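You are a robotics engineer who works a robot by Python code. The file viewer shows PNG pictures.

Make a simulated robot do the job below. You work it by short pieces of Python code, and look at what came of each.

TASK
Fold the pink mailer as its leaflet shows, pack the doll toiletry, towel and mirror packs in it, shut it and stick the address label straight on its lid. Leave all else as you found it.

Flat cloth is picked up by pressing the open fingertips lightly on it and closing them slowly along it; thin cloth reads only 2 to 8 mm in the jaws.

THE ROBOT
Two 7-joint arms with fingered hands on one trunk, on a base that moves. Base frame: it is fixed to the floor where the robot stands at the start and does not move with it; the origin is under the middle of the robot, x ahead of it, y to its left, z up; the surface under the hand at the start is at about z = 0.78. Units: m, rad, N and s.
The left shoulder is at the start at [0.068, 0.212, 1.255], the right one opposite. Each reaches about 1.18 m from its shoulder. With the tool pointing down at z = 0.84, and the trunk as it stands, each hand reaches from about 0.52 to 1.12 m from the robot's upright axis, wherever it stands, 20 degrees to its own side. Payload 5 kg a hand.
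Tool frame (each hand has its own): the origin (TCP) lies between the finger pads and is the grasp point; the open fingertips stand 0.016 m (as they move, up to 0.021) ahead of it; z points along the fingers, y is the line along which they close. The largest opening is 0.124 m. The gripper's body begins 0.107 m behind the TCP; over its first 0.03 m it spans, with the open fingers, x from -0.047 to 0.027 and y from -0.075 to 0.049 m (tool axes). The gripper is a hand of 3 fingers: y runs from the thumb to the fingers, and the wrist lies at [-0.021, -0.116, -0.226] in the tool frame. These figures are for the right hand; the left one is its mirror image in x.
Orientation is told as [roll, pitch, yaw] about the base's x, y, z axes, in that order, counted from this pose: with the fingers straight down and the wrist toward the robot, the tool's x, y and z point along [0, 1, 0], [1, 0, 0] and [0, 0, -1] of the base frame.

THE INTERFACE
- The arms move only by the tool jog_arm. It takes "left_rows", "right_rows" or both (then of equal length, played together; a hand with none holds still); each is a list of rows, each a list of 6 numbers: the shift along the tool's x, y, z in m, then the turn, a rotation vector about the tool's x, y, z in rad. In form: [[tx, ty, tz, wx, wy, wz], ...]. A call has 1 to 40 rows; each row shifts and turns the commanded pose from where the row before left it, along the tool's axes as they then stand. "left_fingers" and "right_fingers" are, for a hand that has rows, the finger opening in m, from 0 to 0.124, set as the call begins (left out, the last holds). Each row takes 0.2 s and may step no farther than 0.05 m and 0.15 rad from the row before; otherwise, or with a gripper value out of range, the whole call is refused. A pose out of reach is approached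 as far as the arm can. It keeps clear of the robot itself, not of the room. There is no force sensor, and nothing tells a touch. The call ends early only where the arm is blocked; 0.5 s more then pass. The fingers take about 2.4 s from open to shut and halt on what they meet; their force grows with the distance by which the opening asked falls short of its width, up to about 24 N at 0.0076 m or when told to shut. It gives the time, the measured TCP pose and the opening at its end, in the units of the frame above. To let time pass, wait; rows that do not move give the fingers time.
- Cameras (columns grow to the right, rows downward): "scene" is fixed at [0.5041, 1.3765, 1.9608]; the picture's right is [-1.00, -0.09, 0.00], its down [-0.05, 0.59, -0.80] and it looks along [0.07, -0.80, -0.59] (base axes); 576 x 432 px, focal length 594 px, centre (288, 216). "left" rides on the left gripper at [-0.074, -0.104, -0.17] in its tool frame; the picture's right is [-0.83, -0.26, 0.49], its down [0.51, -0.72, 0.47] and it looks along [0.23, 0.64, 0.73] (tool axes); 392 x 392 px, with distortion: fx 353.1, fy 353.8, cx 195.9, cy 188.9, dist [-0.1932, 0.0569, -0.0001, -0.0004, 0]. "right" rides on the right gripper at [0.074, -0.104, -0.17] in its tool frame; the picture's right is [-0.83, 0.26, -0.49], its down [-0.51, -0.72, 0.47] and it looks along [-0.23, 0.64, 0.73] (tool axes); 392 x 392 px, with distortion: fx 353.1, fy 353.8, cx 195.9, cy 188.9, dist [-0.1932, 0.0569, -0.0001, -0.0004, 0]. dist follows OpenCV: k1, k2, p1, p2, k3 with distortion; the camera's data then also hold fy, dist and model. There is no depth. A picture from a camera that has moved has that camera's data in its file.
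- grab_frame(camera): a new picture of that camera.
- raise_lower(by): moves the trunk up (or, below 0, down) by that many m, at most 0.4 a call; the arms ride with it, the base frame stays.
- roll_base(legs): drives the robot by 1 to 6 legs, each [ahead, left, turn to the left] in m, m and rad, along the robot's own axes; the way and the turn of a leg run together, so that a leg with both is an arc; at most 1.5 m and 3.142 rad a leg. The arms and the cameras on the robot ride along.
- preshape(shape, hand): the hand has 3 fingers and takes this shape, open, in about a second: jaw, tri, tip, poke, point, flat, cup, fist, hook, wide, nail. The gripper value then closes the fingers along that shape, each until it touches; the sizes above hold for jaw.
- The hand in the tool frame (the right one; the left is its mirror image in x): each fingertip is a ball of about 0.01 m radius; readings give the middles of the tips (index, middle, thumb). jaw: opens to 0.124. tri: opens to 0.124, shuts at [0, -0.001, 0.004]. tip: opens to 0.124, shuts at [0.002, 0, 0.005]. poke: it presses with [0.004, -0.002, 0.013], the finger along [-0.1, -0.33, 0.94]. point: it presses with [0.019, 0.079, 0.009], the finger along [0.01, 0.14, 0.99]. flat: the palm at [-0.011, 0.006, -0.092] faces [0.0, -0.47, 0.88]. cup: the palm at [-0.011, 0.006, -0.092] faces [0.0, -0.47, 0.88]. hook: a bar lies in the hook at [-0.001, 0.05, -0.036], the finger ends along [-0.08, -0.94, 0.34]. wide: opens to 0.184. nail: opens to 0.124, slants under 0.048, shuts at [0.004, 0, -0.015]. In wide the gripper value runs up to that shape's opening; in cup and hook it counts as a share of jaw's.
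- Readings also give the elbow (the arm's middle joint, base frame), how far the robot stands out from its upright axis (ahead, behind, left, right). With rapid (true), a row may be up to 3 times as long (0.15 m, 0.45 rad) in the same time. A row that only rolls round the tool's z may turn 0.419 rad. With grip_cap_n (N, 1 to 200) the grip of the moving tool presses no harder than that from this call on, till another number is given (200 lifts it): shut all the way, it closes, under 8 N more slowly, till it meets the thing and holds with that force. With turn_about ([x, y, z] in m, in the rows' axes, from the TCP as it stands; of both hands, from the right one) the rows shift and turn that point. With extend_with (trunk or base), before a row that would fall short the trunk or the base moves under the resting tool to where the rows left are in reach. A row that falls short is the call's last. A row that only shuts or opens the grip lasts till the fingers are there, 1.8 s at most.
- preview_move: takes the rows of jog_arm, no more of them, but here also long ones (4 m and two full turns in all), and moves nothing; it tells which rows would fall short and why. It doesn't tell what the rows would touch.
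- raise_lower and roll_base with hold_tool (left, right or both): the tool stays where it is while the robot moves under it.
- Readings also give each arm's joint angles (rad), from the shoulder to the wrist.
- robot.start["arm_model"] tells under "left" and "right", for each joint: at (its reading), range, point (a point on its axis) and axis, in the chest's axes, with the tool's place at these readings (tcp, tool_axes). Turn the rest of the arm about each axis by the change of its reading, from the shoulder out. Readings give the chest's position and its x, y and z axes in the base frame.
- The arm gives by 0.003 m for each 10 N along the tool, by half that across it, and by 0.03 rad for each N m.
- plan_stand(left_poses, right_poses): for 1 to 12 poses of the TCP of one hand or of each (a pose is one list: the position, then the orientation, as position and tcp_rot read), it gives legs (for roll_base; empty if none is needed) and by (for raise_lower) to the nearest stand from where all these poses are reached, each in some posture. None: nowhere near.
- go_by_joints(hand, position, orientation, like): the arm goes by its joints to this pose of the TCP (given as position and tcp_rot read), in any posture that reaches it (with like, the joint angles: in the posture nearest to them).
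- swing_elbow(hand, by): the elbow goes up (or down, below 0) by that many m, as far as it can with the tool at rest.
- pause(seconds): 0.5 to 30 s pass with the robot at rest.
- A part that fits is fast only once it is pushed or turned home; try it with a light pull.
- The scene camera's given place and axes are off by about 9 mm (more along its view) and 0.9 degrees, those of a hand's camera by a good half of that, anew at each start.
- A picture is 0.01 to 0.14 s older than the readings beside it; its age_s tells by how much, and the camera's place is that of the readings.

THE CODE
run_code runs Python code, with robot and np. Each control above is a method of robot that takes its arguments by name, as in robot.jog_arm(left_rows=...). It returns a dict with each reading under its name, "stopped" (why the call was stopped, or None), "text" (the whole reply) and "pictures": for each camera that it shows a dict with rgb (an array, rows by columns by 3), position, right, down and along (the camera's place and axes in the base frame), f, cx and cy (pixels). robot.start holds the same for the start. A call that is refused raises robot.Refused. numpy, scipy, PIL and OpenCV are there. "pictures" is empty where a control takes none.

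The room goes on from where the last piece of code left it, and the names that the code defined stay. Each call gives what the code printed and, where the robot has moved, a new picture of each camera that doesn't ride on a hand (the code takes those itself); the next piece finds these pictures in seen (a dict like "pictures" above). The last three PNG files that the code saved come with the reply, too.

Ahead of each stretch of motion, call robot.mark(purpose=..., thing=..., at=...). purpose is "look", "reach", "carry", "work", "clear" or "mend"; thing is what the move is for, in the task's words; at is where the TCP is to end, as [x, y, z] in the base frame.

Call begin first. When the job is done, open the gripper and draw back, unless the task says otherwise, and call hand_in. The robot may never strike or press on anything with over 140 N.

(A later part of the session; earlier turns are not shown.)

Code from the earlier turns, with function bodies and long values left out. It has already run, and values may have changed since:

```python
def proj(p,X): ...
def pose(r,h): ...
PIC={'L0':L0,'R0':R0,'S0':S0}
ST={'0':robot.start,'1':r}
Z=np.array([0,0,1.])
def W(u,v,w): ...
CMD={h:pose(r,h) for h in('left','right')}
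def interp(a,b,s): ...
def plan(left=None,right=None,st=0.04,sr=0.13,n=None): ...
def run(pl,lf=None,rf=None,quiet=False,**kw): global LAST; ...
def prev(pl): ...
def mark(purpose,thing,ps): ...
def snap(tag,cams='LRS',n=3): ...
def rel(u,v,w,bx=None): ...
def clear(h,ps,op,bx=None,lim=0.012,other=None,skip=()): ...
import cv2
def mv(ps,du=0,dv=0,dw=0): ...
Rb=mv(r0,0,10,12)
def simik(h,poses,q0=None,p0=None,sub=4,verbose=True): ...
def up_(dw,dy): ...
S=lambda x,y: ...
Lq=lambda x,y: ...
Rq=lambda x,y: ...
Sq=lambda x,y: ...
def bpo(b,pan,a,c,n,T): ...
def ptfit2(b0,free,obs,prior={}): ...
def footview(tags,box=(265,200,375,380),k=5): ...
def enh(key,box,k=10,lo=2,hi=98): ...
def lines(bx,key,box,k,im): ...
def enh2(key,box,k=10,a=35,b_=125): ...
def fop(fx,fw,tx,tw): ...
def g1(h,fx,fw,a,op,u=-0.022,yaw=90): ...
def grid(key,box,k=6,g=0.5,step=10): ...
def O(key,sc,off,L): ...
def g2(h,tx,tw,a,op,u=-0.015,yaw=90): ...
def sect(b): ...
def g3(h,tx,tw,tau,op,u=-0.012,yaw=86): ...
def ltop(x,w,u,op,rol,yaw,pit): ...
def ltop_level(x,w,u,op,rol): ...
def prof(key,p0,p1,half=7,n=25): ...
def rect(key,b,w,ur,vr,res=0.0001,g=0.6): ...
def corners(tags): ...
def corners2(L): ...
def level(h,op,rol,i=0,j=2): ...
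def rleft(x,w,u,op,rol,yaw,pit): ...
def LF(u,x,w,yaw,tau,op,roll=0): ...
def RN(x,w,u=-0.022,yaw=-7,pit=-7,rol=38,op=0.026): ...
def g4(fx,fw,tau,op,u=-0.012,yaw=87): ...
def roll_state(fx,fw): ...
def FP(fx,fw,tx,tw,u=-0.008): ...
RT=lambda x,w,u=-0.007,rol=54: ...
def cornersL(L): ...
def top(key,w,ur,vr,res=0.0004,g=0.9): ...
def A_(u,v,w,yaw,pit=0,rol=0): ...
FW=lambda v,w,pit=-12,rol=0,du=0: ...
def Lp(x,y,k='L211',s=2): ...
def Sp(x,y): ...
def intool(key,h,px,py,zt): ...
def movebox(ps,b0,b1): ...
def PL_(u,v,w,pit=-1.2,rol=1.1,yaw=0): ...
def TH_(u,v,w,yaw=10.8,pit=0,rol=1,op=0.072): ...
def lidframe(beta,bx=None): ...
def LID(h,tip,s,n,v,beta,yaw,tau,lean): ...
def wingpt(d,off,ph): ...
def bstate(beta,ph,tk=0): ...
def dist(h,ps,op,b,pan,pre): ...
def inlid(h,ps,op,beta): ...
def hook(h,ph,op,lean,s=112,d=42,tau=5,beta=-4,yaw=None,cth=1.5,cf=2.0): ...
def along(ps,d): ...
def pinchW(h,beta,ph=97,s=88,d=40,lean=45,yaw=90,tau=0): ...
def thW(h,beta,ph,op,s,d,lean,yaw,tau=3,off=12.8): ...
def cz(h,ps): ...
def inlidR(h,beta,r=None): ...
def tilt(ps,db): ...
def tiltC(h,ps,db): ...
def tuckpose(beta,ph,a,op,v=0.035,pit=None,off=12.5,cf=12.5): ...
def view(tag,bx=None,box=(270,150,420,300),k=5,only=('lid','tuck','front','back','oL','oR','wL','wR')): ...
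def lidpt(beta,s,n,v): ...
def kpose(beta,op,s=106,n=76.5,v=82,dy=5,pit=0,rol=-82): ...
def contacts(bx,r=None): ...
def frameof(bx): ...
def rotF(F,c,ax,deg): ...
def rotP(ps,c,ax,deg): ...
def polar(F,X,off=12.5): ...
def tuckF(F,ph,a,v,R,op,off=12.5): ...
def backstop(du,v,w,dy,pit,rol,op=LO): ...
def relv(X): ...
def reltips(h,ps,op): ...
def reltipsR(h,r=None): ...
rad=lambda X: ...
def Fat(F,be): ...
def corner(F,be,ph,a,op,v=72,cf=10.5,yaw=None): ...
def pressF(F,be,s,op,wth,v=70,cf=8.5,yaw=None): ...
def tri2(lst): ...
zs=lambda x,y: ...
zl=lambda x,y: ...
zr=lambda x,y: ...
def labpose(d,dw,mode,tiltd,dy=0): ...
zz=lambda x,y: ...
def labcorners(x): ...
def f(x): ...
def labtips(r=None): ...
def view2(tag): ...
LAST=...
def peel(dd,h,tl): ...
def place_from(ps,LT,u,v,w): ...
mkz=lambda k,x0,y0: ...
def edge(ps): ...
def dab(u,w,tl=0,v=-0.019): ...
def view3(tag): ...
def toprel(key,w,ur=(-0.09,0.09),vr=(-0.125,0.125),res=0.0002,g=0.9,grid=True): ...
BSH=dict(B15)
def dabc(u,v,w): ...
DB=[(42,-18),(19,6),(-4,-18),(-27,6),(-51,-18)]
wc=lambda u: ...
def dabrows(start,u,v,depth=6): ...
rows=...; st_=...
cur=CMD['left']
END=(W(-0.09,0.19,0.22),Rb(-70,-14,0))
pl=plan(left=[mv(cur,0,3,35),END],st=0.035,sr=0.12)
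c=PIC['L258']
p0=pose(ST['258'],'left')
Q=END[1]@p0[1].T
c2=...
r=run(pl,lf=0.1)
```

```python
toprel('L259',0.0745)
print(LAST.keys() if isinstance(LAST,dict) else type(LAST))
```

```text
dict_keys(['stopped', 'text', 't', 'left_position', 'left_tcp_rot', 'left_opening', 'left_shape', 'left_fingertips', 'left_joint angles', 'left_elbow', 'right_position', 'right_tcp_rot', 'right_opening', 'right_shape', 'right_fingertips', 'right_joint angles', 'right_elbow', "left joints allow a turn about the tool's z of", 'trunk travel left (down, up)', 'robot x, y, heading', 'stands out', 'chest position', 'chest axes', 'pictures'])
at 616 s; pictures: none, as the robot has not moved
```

```python
from PIL import Image
im=toprel('L259',0.0745)
Image.fromarray(im.astype(np.uint8)).save('a.png')
s0=robot.start['pictures']['scene']['rgb']; s1=robot.grab_frame(camera='scene')['pictures']['scene']['rgb']
Image.fromarray(np.hstack([cv2.resize(np.asarray(s0),None,fx=1.5,fy=1.5,interpolation=cv2.INTER_CUBIC),cv2.resize(np.asarray(s1),None,fx=1.5,fy=1.5,interpolation=cv2.INTER_CUBIC)]).astype(np.uint8)).save('b.png')
print(LAST['text'])
```

```text
t: 615.9
left_position: [0.4867, 0.0688, 1.0001]
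left_tcp_rot: [0.004, -0.245, -1.479]
left_opening: 0.1
left_shape: wide
left_fingertips: [[-0.0087, 0.0598, 0.0047], [0.0162, 0.0586, 0.0049], [0.0002, -0.0602, 0.0036]]
left_joint angles: [2.398, 0.588, -2.222, 1.782, -0.677, 0.271, 2.372]
left_elbow: [0.3396, 0.6009, 1.3871]
right_position: [0.2887, -0.2126, 0.9673]
right_tcp_rot: [0.296, 1.205, 2.899]
right_opening: 0.0579
right_shape: jaw
right_fingertips: [[0.0078, 0.0384, 0.005], [-0.0163, 0.0395, 0.005], [0.0003, -0.0407, 0.0032]]
right_joint angles: [-0.555, 2.07, 0.621, 2.412, 0.798, -1.237, -1.381]
right_elbow: [-0.071, -0.4032, 1.3589]
left joints allow a turn about the tool's z of: [6.109, -0.349]
trunk travel left (down, up): [-0.45, 0.113]
robot x, y, heading: [-0.2134, 0.2689, -0.236]
stands out: [0.781, 0.26, 0.548, 0.712]
chest position: [-0.1663, 0.2574, 1.2638]
chest axes: [[0.8749, -0.2089, -0.437], [0.2322, 0.9727, 0.0], [0.4251, -0.1014, 0.8995]]
at 616 s; pictures: a.png, b.png
```

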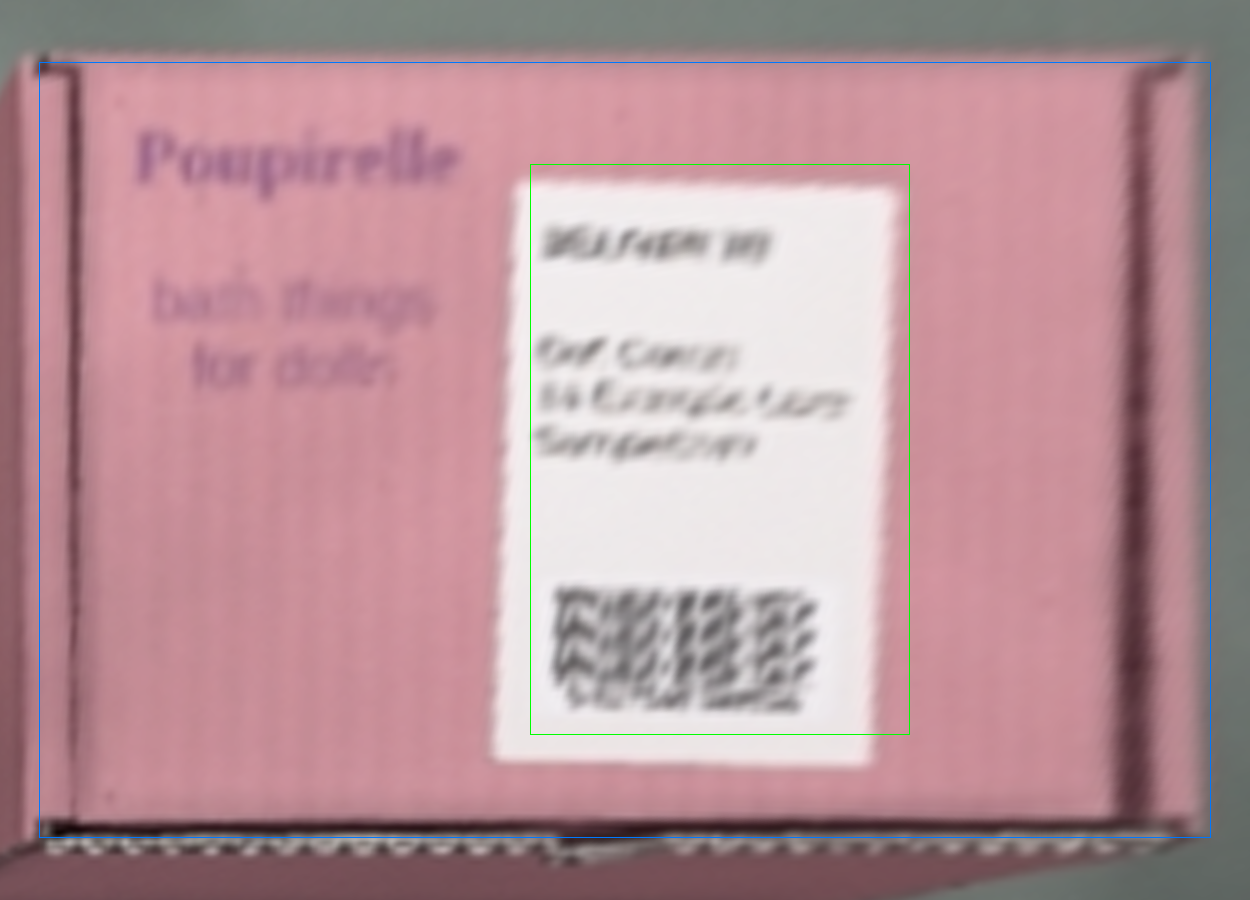

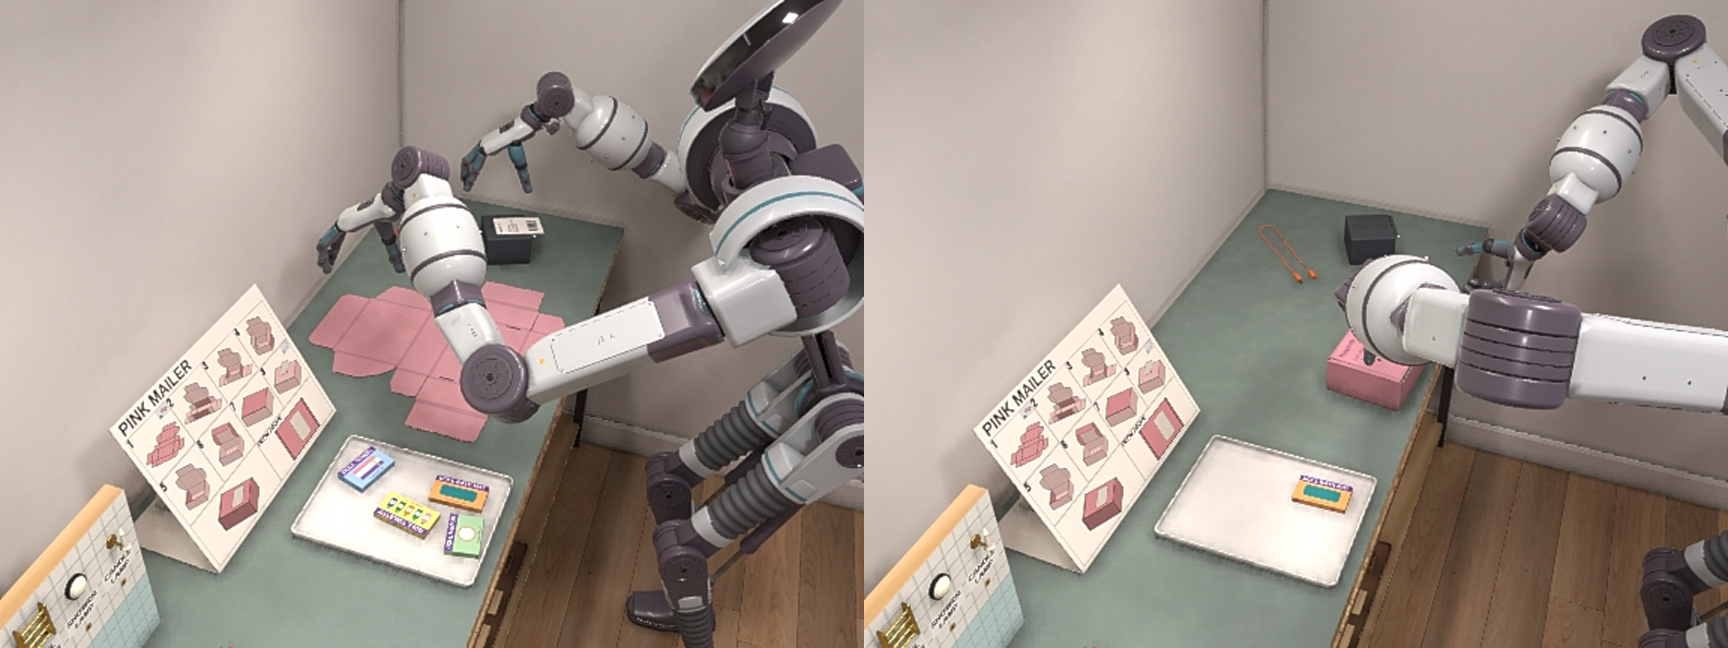

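Request:
hand_in()

```text
Handed in.
```

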